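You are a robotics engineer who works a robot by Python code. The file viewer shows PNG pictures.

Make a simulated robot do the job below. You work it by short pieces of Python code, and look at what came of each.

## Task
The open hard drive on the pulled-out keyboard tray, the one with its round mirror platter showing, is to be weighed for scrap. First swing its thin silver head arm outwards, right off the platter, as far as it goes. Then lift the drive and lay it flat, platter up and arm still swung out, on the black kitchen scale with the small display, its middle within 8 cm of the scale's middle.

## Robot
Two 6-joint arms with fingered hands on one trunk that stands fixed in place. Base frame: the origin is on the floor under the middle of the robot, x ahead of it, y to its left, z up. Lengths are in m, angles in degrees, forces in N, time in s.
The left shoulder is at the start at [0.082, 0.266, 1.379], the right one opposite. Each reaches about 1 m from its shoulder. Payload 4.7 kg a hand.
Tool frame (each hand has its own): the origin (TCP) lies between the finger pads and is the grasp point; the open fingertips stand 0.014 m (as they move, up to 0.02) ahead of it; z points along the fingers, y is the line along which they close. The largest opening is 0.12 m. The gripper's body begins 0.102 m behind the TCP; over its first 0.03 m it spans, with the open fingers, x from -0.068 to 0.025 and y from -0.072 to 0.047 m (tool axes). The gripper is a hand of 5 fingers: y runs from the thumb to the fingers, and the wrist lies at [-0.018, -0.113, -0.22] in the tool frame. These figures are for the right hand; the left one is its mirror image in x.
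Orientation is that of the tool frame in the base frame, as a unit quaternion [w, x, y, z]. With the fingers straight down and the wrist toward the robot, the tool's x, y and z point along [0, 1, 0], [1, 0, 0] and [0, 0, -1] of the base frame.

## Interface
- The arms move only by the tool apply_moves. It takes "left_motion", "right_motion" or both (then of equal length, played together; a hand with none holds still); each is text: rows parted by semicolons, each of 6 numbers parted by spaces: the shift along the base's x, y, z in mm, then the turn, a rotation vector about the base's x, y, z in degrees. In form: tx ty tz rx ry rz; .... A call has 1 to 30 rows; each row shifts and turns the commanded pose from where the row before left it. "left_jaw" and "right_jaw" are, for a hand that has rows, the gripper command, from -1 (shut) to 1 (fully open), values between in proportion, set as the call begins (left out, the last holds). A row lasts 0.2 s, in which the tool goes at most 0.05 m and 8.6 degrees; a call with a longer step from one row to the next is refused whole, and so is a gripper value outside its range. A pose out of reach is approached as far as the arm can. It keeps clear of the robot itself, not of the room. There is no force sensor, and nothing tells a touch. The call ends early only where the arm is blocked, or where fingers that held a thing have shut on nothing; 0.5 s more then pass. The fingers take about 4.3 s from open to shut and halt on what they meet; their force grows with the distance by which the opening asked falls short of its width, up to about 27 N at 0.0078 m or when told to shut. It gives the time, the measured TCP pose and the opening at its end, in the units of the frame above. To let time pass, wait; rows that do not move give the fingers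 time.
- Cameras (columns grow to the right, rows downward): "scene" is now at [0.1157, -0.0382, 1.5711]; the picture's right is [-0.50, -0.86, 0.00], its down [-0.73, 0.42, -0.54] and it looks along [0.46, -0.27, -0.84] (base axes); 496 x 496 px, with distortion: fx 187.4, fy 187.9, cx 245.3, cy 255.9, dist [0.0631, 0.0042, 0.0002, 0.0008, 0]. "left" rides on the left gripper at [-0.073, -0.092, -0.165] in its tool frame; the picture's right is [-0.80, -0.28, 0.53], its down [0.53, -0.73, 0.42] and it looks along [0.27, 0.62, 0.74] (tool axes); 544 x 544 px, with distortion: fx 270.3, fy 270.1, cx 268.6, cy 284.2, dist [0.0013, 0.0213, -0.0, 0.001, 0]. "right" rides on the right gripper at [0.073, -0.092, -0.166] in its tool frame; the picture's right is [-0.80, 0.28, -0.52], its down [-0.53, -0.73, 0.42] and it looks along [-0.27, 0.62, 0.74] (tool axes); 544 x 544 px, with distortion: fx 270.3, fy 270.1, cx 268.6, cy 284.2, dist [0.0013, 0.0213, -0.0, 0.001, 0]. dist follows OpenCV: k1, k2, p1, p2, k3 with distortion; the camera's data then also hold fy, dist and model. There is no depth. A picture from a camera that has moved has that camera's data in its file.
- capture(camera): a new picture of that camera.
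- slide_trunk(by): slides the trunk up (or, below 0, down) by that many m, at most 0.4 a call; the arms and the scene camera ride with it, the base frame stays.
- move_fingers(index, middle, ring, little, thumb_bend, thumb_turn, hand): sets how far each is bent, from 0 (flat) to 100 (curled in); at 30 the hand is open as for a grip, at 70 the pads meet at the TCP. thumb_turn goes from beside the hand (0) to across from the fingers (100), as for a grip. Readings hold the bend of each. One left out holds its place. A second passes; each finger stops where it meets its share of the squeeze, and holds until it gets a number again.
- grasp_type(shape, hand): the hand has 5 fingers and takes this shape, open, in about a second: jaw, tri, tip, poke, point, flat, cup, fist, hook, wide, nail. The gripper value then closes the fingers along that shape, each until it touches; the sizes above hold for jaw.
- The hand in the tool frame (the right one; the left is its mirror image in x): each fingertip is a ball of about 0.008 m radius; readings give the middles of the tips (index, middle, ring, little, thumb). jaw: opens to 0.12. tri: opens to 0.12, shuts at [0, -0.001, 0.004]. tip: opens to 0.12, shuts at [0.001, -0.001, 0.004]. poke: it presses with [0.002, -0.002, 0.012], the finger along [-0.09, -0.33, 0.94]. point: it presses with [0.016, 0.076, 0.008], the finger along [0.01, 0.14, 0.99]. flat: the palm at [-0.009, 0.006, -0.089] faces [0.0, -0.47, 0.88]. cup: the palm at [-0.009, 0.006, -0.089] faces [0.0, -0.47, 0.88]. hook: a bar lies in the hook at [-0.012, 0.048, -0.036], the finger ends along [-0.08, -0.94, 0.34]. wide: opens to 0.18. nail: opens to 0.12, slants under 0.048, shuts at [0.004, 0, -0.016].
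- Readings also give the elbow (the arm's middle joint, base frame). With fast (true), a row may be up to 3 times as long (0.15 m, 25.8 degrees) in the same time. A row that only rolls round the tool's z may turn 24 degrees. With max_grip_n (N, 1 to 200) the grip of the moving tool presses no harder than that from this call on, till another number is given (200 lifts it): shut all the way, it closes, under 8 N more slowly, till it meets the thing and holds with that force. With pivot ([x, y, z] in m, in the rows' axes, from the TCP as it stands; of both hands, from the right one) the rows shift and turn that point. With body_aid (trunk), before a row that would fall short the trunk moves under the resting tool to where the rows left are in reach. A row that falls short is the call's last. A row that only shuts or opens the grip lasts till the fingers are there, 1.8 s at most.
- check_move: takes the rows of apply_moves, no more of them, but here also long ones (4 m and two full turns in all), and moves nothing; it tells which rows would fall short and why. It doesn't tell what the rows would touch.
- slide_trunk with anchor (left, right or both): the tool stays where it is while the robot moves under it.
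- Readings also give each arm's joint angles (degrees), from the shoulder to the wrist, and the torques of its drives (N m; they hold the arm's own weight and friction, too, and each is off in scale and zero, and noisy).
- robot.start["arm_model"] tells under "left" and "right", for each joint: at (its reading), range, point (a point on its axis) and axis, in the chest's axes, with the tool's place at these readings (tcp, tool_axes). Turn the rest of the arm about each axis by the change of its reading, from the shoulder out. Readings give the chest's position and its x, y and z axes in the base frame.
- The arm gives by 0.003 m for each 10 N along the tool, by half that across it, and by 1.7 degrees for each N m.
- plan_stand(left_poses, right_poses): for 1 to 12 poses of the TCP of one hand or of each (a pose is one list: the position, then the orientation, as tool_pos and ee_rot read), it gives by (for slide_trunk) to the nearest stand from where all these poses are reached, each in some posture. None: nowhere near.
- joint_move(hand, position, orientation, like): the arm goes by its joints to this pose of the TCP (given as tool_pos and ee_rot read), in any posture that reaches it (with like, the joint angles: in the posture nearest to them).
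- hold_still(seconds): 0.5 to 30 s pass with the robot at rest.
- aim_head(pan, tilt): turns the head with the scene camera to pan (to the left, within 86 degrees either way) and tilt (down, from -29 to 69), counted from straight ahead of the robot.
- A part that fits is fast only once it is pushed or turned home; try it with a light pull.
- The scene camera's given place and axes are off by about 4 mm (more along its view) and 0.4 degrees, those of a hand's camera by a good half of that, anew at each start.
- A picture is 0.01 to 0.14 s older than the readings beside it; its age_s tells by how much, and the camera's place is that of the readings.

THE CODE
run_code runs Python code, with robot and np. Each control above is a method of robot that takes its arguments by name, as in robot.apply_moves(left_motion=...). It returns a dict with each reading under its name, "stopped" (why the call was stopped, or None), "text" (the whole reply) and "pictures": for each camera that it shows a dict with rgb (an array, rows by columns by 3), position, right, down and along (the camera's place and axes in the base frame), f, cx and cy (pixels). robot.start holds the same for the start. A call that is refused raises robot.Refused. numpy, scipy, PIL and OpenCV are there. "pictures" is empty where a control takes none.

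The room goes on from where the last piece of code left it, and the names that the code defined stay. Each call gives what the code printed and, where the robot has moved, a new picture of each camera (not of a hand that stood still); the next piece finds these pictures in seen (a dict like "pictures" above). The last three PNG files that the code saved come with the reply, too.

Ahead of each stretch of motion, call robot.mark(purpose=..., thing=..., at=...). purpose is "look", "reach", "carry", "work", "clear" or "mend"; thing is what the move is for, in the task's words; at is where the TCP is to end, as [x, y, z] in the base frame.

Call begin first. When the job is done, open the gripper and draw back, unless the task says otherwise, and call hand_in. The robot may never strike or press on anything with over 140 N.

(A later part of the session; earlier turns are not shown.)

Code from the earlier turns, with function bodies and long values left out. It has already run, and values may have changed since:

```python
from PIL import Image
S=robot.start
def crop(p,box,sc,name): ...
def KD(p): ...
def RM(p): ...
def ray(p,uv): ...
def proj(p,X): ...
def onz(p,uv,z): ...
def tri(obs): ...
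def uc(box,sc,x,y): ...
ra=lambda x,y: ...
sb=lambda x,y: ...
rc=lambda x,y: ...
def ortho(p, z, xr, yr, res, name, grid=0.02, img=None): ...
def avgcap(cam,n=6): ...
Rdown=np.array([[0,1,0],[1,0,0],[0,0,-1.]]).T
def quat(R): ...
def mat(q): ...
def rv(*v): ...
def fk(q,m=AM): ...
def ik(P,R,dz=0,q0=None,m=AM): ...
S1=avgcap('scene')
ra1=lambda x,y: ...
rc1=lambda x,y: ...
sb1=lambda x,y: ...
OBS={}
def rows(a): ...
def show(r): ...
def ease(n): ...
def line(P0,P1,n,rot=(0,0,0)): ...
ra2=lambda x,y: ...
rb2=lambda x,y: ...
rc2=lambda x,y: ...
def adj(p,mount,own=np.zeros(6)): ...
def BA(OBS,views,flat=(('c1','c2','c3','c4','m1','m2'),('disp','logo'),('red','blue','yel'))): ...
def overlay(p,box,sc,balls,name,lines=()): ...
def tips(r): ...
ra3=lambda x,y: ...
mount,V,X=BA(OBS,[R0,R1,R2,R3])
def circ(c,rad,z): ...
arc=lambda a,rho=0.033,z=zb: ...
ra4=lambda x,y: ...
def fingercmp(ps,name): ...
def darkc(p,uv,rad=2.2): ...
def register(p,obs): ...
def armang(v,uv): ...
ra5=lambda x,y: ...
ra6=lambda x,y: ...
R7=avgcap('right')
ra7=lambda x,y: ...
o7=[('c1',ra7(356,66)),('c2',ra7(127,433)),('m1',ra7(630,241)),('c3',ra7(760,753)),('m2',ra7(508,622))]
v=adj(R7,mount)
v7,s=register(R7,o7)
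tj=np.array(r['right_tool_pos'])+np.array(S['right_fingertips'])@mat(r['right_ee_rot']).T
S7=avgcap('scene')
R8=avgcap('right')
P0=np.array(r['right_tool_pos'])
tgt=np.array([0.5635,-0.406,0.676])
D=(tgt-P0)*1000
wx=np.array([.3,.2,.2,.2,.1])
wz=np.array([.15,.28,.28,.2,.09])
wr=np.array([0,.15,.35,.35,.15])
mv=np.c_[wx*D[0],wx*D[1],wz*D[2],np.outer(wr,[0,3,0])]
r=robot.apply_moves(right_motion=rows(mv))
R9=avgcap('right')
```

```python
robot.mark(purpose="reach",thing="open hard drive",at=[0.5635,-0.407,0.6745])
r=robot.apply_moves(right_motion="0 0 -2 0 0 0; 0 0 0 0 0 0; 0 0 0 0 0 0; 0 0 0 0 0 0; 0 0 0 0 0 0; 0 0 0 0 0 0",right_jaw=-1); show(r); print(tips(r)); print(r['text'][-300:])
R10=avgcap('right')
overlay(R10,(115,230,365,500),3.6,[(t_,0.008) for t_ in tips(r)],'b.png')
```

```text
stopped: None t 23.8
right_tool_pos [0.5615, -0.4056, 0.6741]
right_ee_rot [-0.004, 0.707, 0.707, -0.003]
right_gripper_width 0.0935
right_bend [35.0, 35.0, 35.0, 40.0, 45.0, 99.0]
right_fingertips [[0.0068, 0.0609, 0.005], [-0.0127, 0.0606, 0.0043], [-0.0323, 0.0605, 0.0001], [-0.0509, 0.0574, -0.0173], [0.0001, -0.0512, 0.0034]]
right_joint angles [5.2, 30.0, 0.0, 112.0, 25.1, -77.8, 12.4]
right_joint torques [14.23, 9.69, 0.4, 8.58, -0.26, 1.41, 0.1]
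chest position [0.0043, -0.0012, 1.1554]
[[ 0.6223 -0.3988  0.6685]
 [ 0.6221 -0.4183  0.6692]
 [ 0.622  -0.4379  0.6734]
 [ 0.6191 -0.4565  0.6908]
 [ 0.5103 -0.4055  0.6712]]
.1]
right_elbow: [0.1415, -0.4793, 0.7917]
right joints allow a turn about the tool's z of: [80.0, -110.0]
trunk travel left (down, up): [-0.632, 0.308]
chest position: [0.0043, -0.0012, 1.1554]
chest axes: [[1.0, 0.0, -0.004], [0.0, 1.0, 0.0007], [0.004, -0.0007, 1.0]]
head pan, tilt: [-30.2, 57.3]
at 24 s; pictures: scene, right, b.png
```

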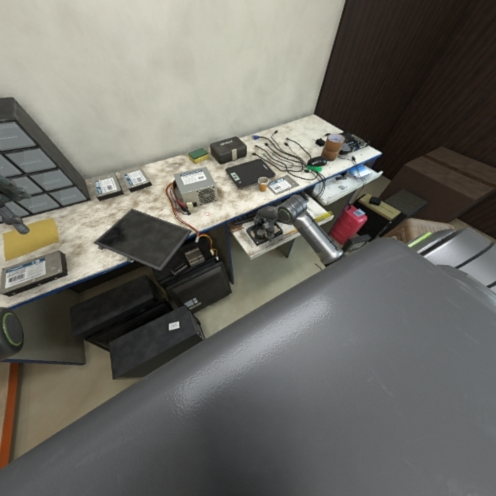

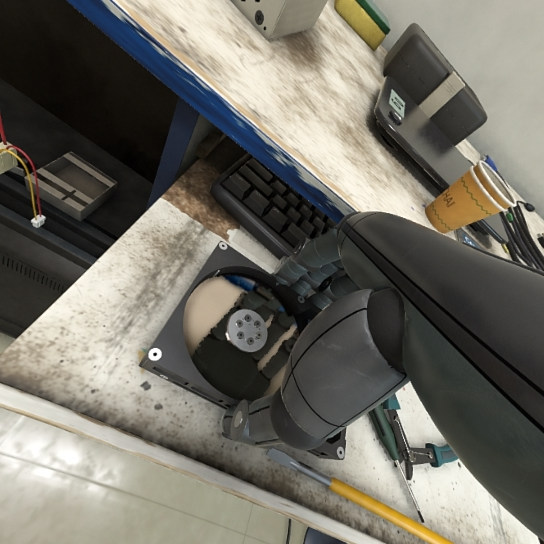

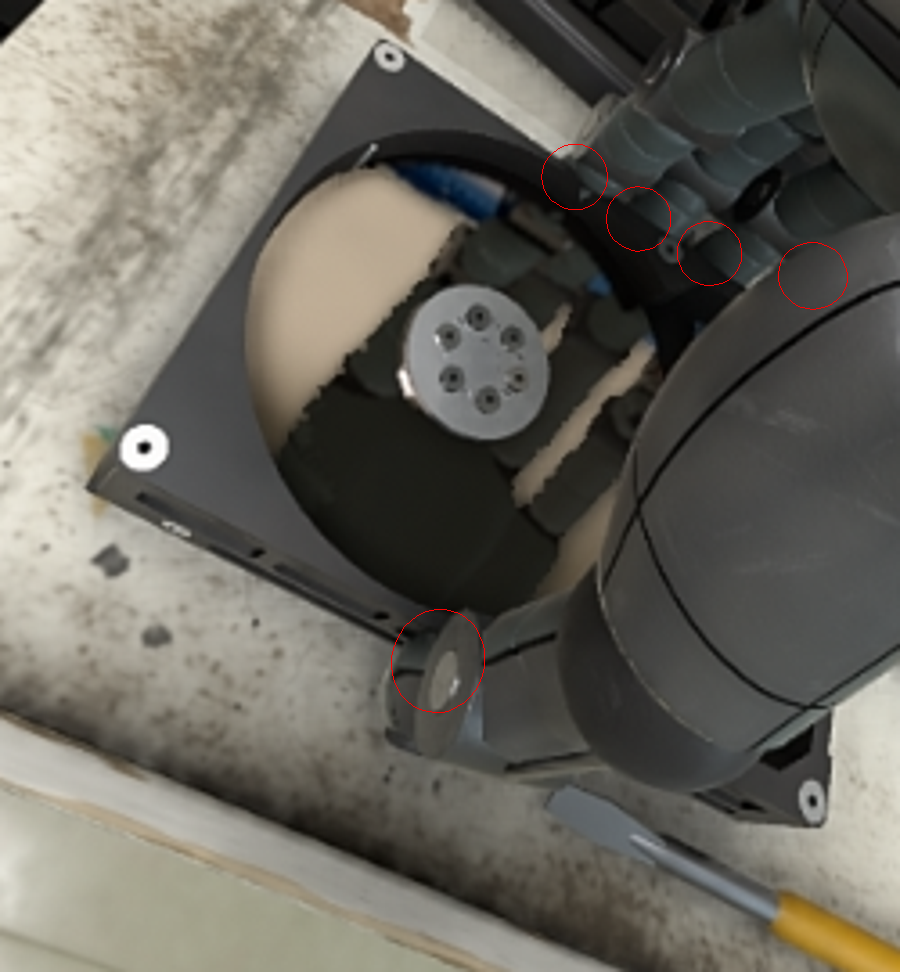

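```python
rg=r
robot.mark(purpose="carry",thing="open hard drive",at=[0.5415,-0.406,0.72])
r=robot.apply_moves(right_motion="-1 0 3 0 0 0; -4 0 7 0 0 0; -6 0 11 0 0 0; -6 0 14 0 0 0; -3 0 11 0 0 0"); show(r)
R11=avgcap('right')
overlay(R11,(115,230,365,500),3.6,[],'b.png')
```

```text
stopped: None t 25.1
right_tool_pos [0.5426, -0.4083, 0.7197]
right_ee_rot [-0.001, 0.706, 0.708, 0.0]
right_gripper_width 0.0899
right_bend [35.0, 35.0, 35.0, 40.0, 47.0, 99.0]
right_fingertips [[0.0068, 0.0609, 0.005], [-0.0127, 0.0606, 0.0043], [-0.0323, 0.0605, 0.0001], [-0.0509, 0.0574, -0.0173], [0.0012, -0.052, 0.0037]]
right_joint angles [4.7, 34.7, 0.0, 119.8, 28.1, -83.0, 17.8]
right_joint torques [15.81, 12.33, -0.11, 8.49, -0.5, 1.64, 0.16]
chest position [0.0045, -0.0015, 1.1554]
at 25 s; pictures: scene, right, b.png
```

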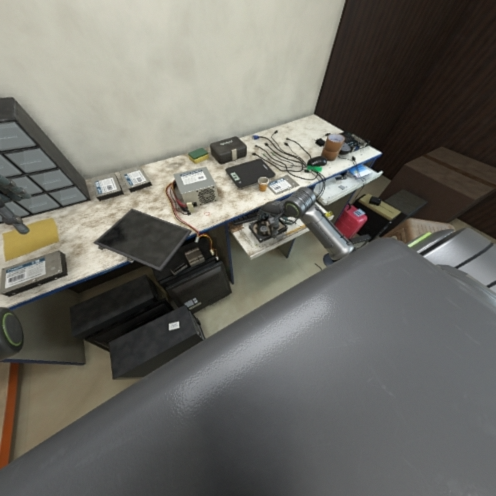

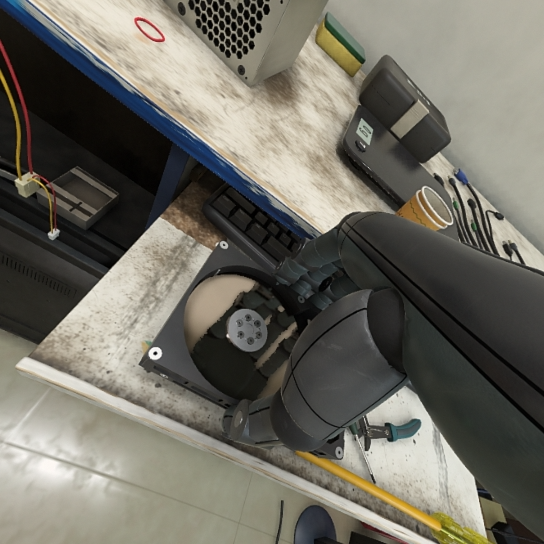

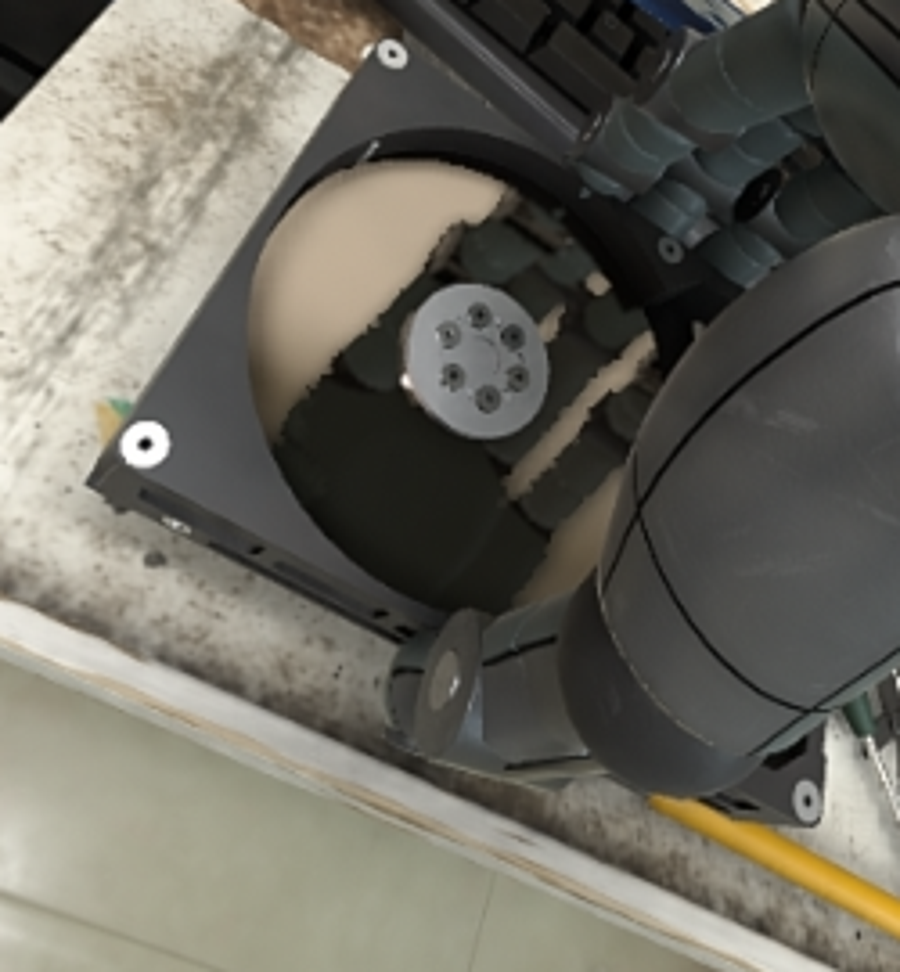

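```python
from scipy.interpolate import make_interp_spline, BSpline
P0=np.array(r['right_tool_pos']); tgt=np.array([0.857,-0.511,0.800])
ctrl=np.array([P0,P0+[-0.004,0,0.06],[0.56,-0.412,0.855],[0.70,-0.445,0.868],[0.845,-0.505,0.868],[0.857,-0.511,0.83],tgt])
k=3;n=len(ctrl);kn=np.r_[[0]*k,np.linspace(0,1,n-k+1),[1]*k]; C=BSpline(kn,ctrl,k)(np.linspace(0,1,500))
L=np.r_[0,np.cumsum(np.linalg.norm(np.diff(C,axis=0),axis=1))]
N=22; pts=np.array([np.interp(ease(N)*L[-1],L,C[:,i]) for i in range(3)]).T
print(pts.round(3))
mv=rows(np.c_[np.diff(pts,axis=0)*1000,np.zeros((N,3))])
ck=robot.check_move(right_motion=mv+"; 0 0 -18 0 0 0")['text']; print(ck)
if ck.startswith('every row is in reach'):
    robot.mark(purpose="carry",thing="open hard drive",at=[0.857,-0.511,0.786])
    r=robot.apply_moves(right_motion=mv); show(r)
    R12=avgcap('right'); S12=avgcap('scene'); crop(S12,(200,125,340,265),6,'b.png')
```

```text
[[ 0.543 -0.408  0.72 ]
 [ 0.542 -0.408  0.723]
 [ 0.542 -0.408  0.731]
 [ 0.542 -0.408  0.743]
 [ 0.542 -0.409  0.761]
 [ 0.545 -0.409  0.781]
 [ 0.552 -0.411  0.804]
 [ 0.565 -0.414  0.827]
 [ 0.587 -0.419  0.844]
 [ 0.615 -0.425  0.855]
 [ 0.645 -0.433  0.861]
 [ 0.675 -0.441  0.864]
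 [ 0.706 -0.451  0.866]
 [ 0.735 -0.461  0.867]
 [ 0.764 -0.472  0.867]
 [ 0.79  -0.483  0.865]
 [ 0.815 -0.493  0.861]
 [ 0.835 -0.501  0.853]
 [ 0.849 -0.507  0.839]
 [ 0.855 -0.51   0.824]
 [ 0.857 -0.511  0.811]
 [ 0.857 -0.511  0.803]
 [ 0.857 -0.511  0.8  ]]
every row is in reach
right fingertips at the last pose, as now bent (base frame): [[0.918, -0.503, 0.778], [0.918, -0.523, 0.779], [0.918, -0.543, 0.783], [0.914, -0.561, 0.801], [0.805, -0.509, 0.779]]
stopped: None t 30.6
right_tool_pos [0.8563, -0.5095, 0.8014]
right_ee_rot [-0.001, 0.706, 0.708, 0.0]
right_gripper_width 0.0898
right_bend [35.0, 35.0, 35.0, 40.0, 46.0, 99.0]
right_fingertips [[0.0068, 0.0609, 0.005], [-0.0127, 0.0606, 0.0043], [-0.0323, 0.0605, 0.0001], [-0.0509, 0.0574, -0.0173], [0.0001, -0.052, 0.0043]]
right_joint angles [50.3, 35.5, 0.0, 48.3, 34.9, -66.2, -9.4]
right_joint torques [35.25, 14.93, -0.04, 10.42, 0.18, 1.6, 0.13]
chest position [0.0055, -0.0009, 1.1555]
at 31 s; pictures: scene, right, b.png
```

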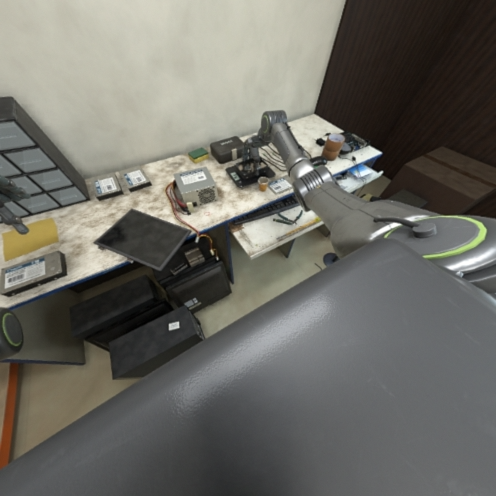

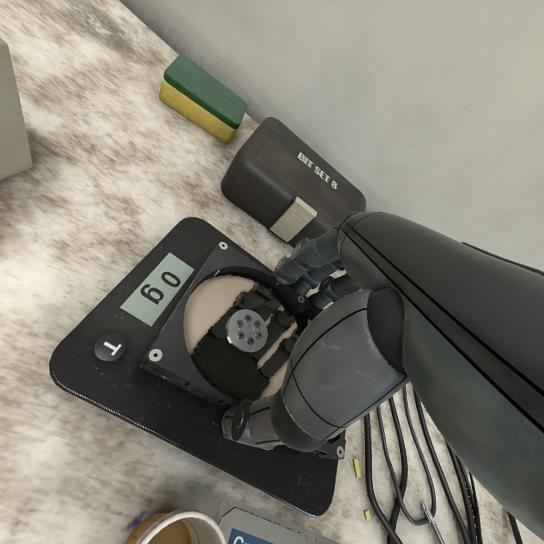

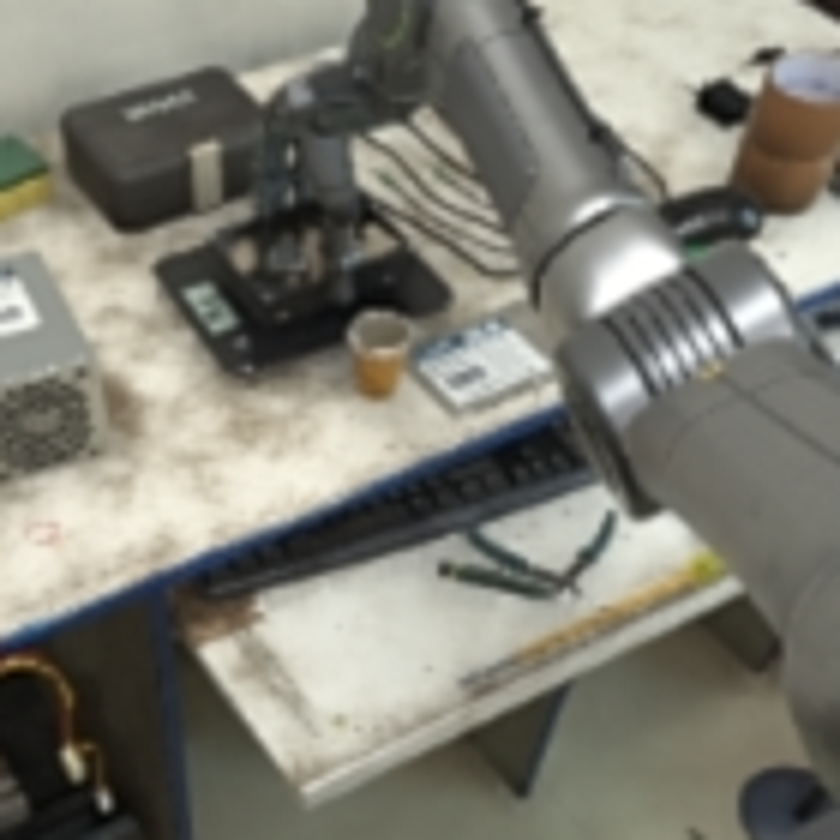

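```python
v=adj(R12,mount)
dc=[(169.5,252),(194,270.5),(151,325),(120.5,307.5)]
c4=np.array([onz(v,u,0.770) for u in dc]); dm=proj(v,c4.mean(0))[0]
print(c4.mean(0),tri([(V[0],OBS['disp'][0][1]),(V[1],OBS['disp'][1][1]),(V[2],OBS['disp'][2][1]),(v,dm)]))
for p in (R10,R11,R12): print([darkc(p,u) for u in [(223,245),(155,354),(339,452)]])
ztop=0.682+r['right_tool_pos'][2]-rg['right_tool_pos'][2]
print([onz(v,darkc(R12,u),ztop) for u in [(223,245),(155,354),(339,452)]])
ortho(v,0.770,(0.70,1.0),(-0.68,-0.36),0.0004,'a.png',0.02)
```

```text
[ 0.87   -0.4264  0.77  ] (array([ 0.8696, -0.4258,  0.7695]), [array([0.2, 0.2]), array([0.5, 0.3]), array([-0.4, -0.6]), array([-1.2,  0.2])])
[array([222.625, 245.375]), array([154.625, 353.875]), array([340.375, 452.125])]
[array([223.625, 244.625]), array([154.875, 352.875]), array([338.875, 452.125])]
[array([222.875, 245.125]), array([155.125, 354.625]), array([339.875, 451.375])]
[array([ 0.9054, -0.4475,  0.8093]), array([ 0.8119, -0.4468,  0.8093]), array([ 0.8107, -0.5834,  0.8093])]
at 31 s; pictures: a.png
```

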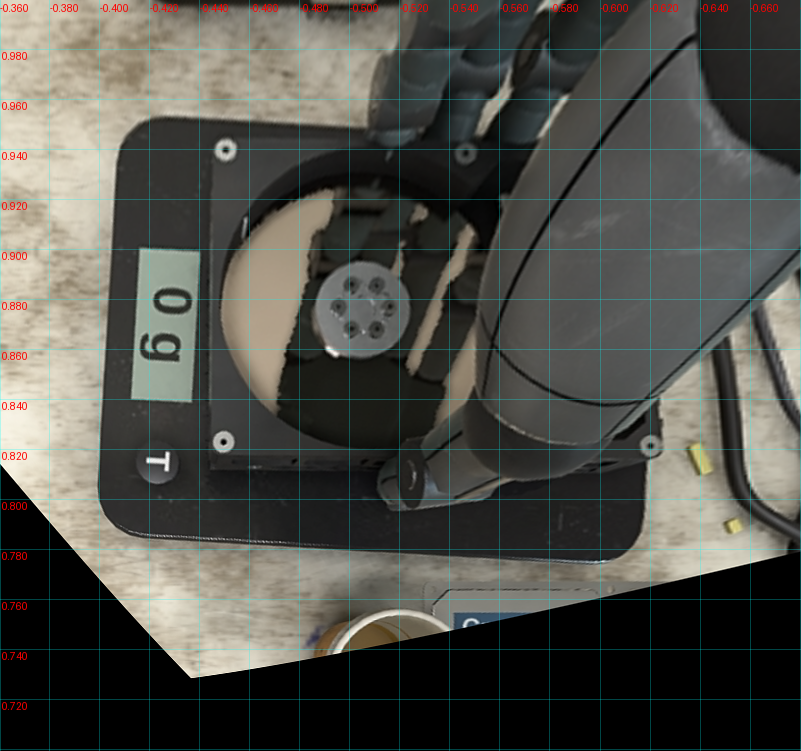

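```python
robot.mark(purpose="carry",thing="open hard drive",at=[0.860,-0.511,0.785])
r=robot.apply_moves(right_motion="1.5 -0.5 -3 0 0 0; 2 -1 -5 0 0 0; 0.5 0 -4 0 0 0; 0 0 -2.5 0 0 0; 0 0 -1.3 0 0 0; 0 0 -0.7 0 0 0"); show(r)
R13=avgcap('right'); print([darkc(R13,u) for u in [(223,245),(155,354),(339,452)]])
crop(R13,(40,200,370,530),2.8,'a.png')
```

```text
stopped: None t 31.9
right_tool_pos [0.8615, -0.5121, 0.7868]
right_ee_rot [-0.002, 0.707, 0.707, -0.001]
right_gripper_width 0.0898
right_bend [35.0, 35.0, 35.0, 40.0, 46.0, 99.0]
right_fingertips [[0.0068, 0.0609, 0.005], [-0.0127, 0.0606, 0.0043], [-0.0323, 0.0605, 0.0001], [-0.0509, 0.0574, -0.0173], [0.0001, -0.052, 0.0043]]
right_joint angles [51.2, 34.9, 0.0, 44.3, 35.1, -63.7, -11.3]
right_joint torques [33.59, 13.47, -0.13, 8.63, 0.21, 1.4, 0.11]
chest position [0.0051, -0.0006, 1.1555]
[array([222.625, 245.375]), array([155.125, 354.875]), array([340.875, 451.375])]
at 32 s; pictures: scene, right, a.png
```

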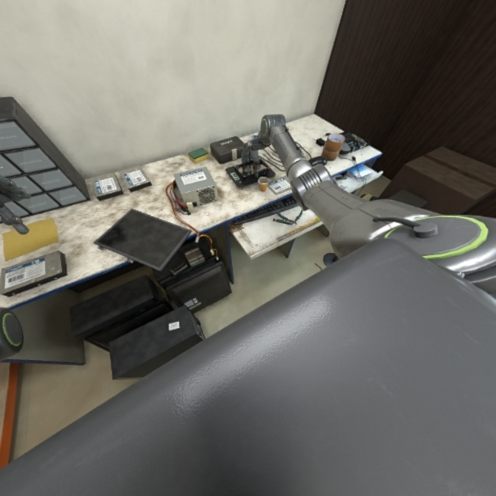

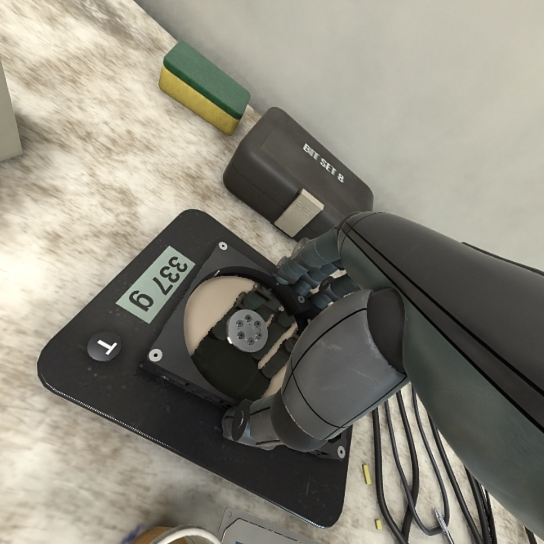

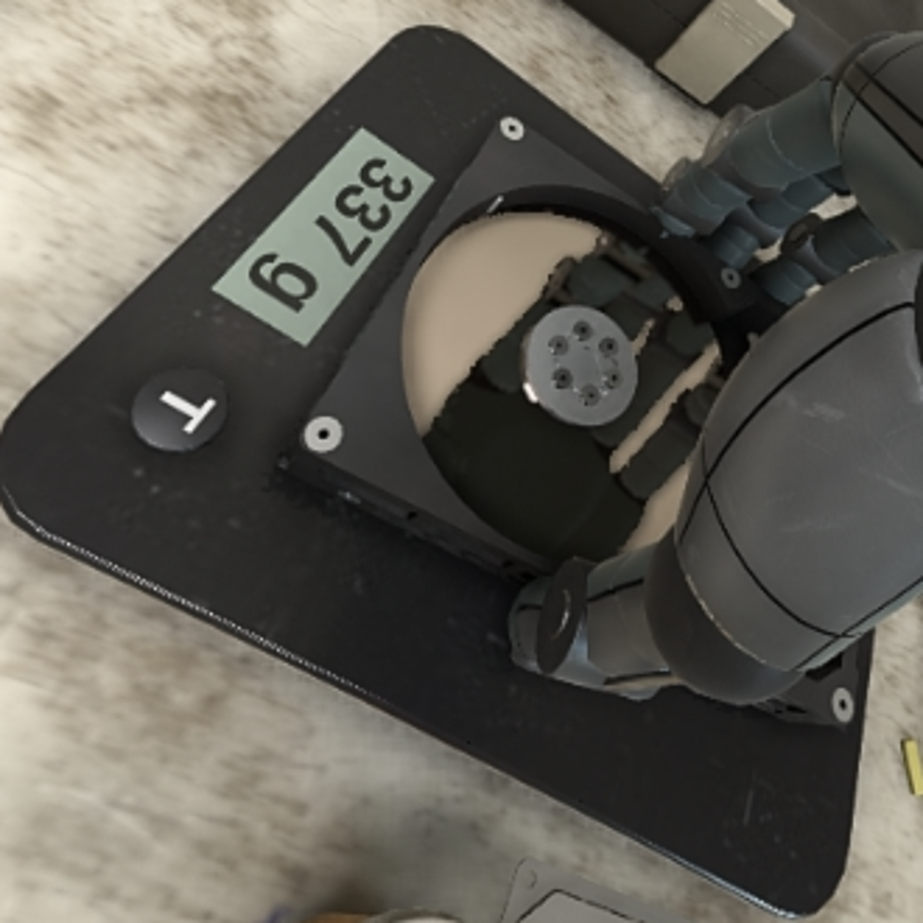

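```python
tgt=np.array([0.79,-0.55,0.92])
robot.mark(purpose="clear",thing="open hard drive",at=tgt.tolist())
r=robot.apply_moves(right_motion="0 0 0 0 0 0",right_jaw=1); show(r)
ft=np.array(r['right_fingertips'])
if ft[:3,1].min()>0.065 and ft[4,1]<-0.062:
    P0=np.array(r['right_tool_pos'])
    ctrl=np.array([P0,P0+[0.002,0,0.055],P0+[0.002,0,0.115],tgt])
    C=BSpline([0]*4+[1]*4,ctrl,3)(np.linspace(0,1,300)); L=np.r_[0,np.cumsum(np.linalg.norm(np.diff(C,axis=0),axis=1))]
    N=10; pts=np.array([np.interp(ease(N)*L[-1],L,C[:,i]) for i in range(3)]).T
    r=robot.apply_moves(right_motion=rows(np.c_[np.diff(pts,axis=0)*1000,np.zeros((N,3))])); show(r)
R14=avgcap('right'); crop(R14,(110,210,320,420),4.5,'a.png')
```

```text
stopped: None t 33.4
right_tool_pos [0.8606, -0.511, 0.7842]
right_ee_rot [-0.001, 0.707, 0.708, 0.001]
right_gripper_width 0.1175
right_bend [30.0, 30.0, 30.0, 30.0, 23.0, 98.0]
right_fingertips [[0.0075, 0.0679, 0.004], [-0.0124, 0.0689, 0.0037], [-0.0323, 0.069, -0.0003], [-0.0508, 0.0667, -0.0233], [-0.0008, -0.0695, 0.0034]]
right_joint angles [51.0, 34.8, 0.0, 44.3, 35.1, -63.3, -11.3]
right_joint torques [32.58, 14.37, 0.48, 8.38, 0.22, 1.18, 0.14]
chest position [0.0058, -0.0012, 1.1558]
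stopped: None t 35.8
right_tool_pos [0.7918, -0.5501, 0.9202]
right_ee_rot [-0.001, 0.707, 0.708, 0.001]
right_gripper_width 0.1148
right_bend [30.0, 30.0, 30.0, 30.0, 28.0, 98.0]
right_fingertips [[0.0073, 0.0671, 0.0037], [-0.0124, 0.0689, 0.0037], [-0.0323, 0.069, -0.0003], [-0.0508, 0.0667, -0.0233], [-0.0002, -0.0686, 0.0017]]
right_joint angles [46.5, 46.8, 0.0, 69.2, 43.3, -82.5, -1.8]
right_joint torques [29.59, 16.76, 0.6, 6.27, 0.09, 1.09, 0.03]
chest position [0.0054, -0.0016, 1.1558]
at 36 s; pictures: scene, right, a.png
```

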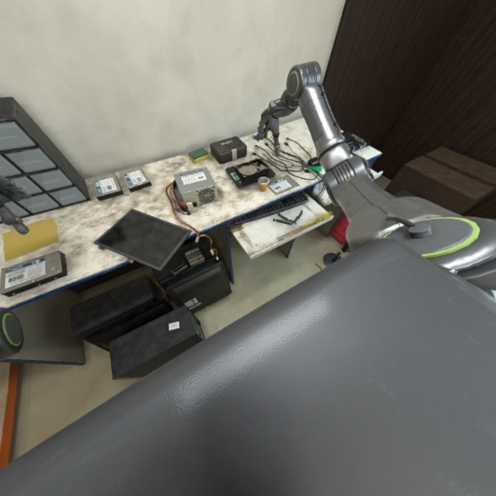

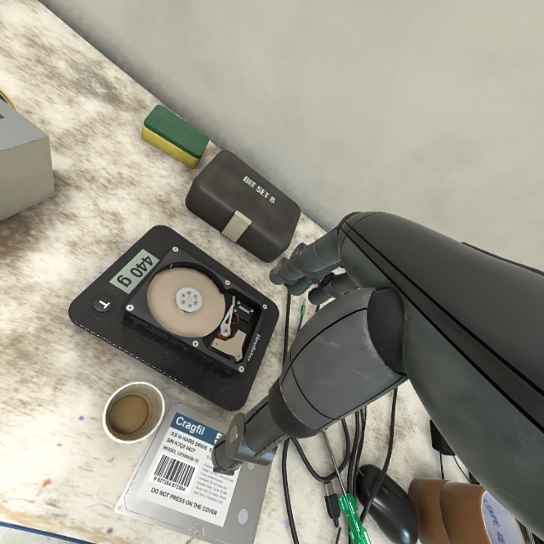

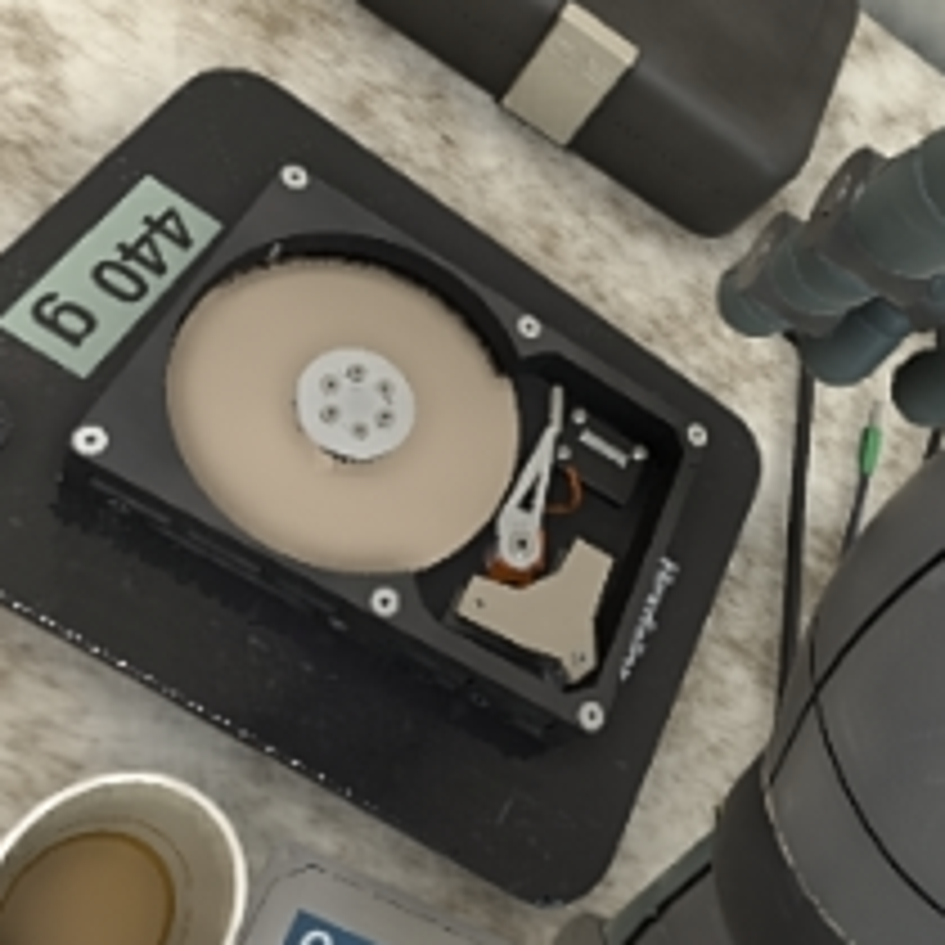

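```python
ra14=lambda x,y:uc((110,210),4.5,x,y); v=adj(R14,mount)
cs=np.array([onz(v,ra14(*u),0.7935) for u in [(294,177),(90,440),(590,716),(697,435)]]); print(cs,cs.mean(0))
ax=(cs[0]+cs[1]-cs[2]-cs[3]); yaw=np.degrees(np.arctan2(ax[1],ax[0]))-90
d=onz(v,ra14(557,387),0.7855)-onz(v,ra14(522,543),0.7887); print('yaw',yaw,'arm',np.degrees(np.arctan2(d[1],d[0]))-yaw,np.linalg.norm(d[:2]))
sc=np.array([onz(v,u,0.770) for u in [(161,224),(68,312),(234,410),(280,312)]]).mean(0); print(sc,np.linalg.norm((sc-cs.mean(0))[:2]))
S14=avgcap('scene'); im=Image.new('RGB',(1120,560))
for i,p in enumerate((S1,S14)): im.paste(Image.fromarray(p['rgb']).crop((195,125,335,265)).resize((560,560),Image.BICUBIC),(560*i,0))
im.save('b.png')
```

```text
[[ 0.9103 -0.4499  0.7935]
 [ 0.8165 -0.4494  0.7935]
 [ 0.8153 -0.5886  0.7935]
 [ 0.9095 -0.5895  0.7935]] [ 0.8629 -0.5194  0.7935]
yaw -0.4267772855815508 arm 10.489837458881514 0.05262015843379681
[ 0.8631 -0.5129  0.77  ] 0.006445238477809733
at 36 s; pictures: b.png
```

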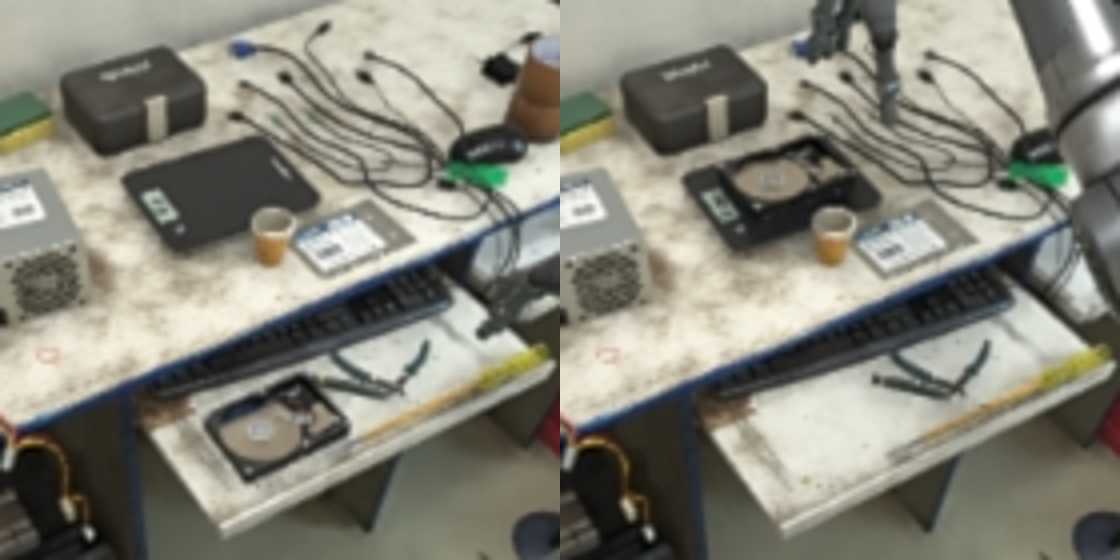

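Request:
hand_in()

```text
Handed in.
```

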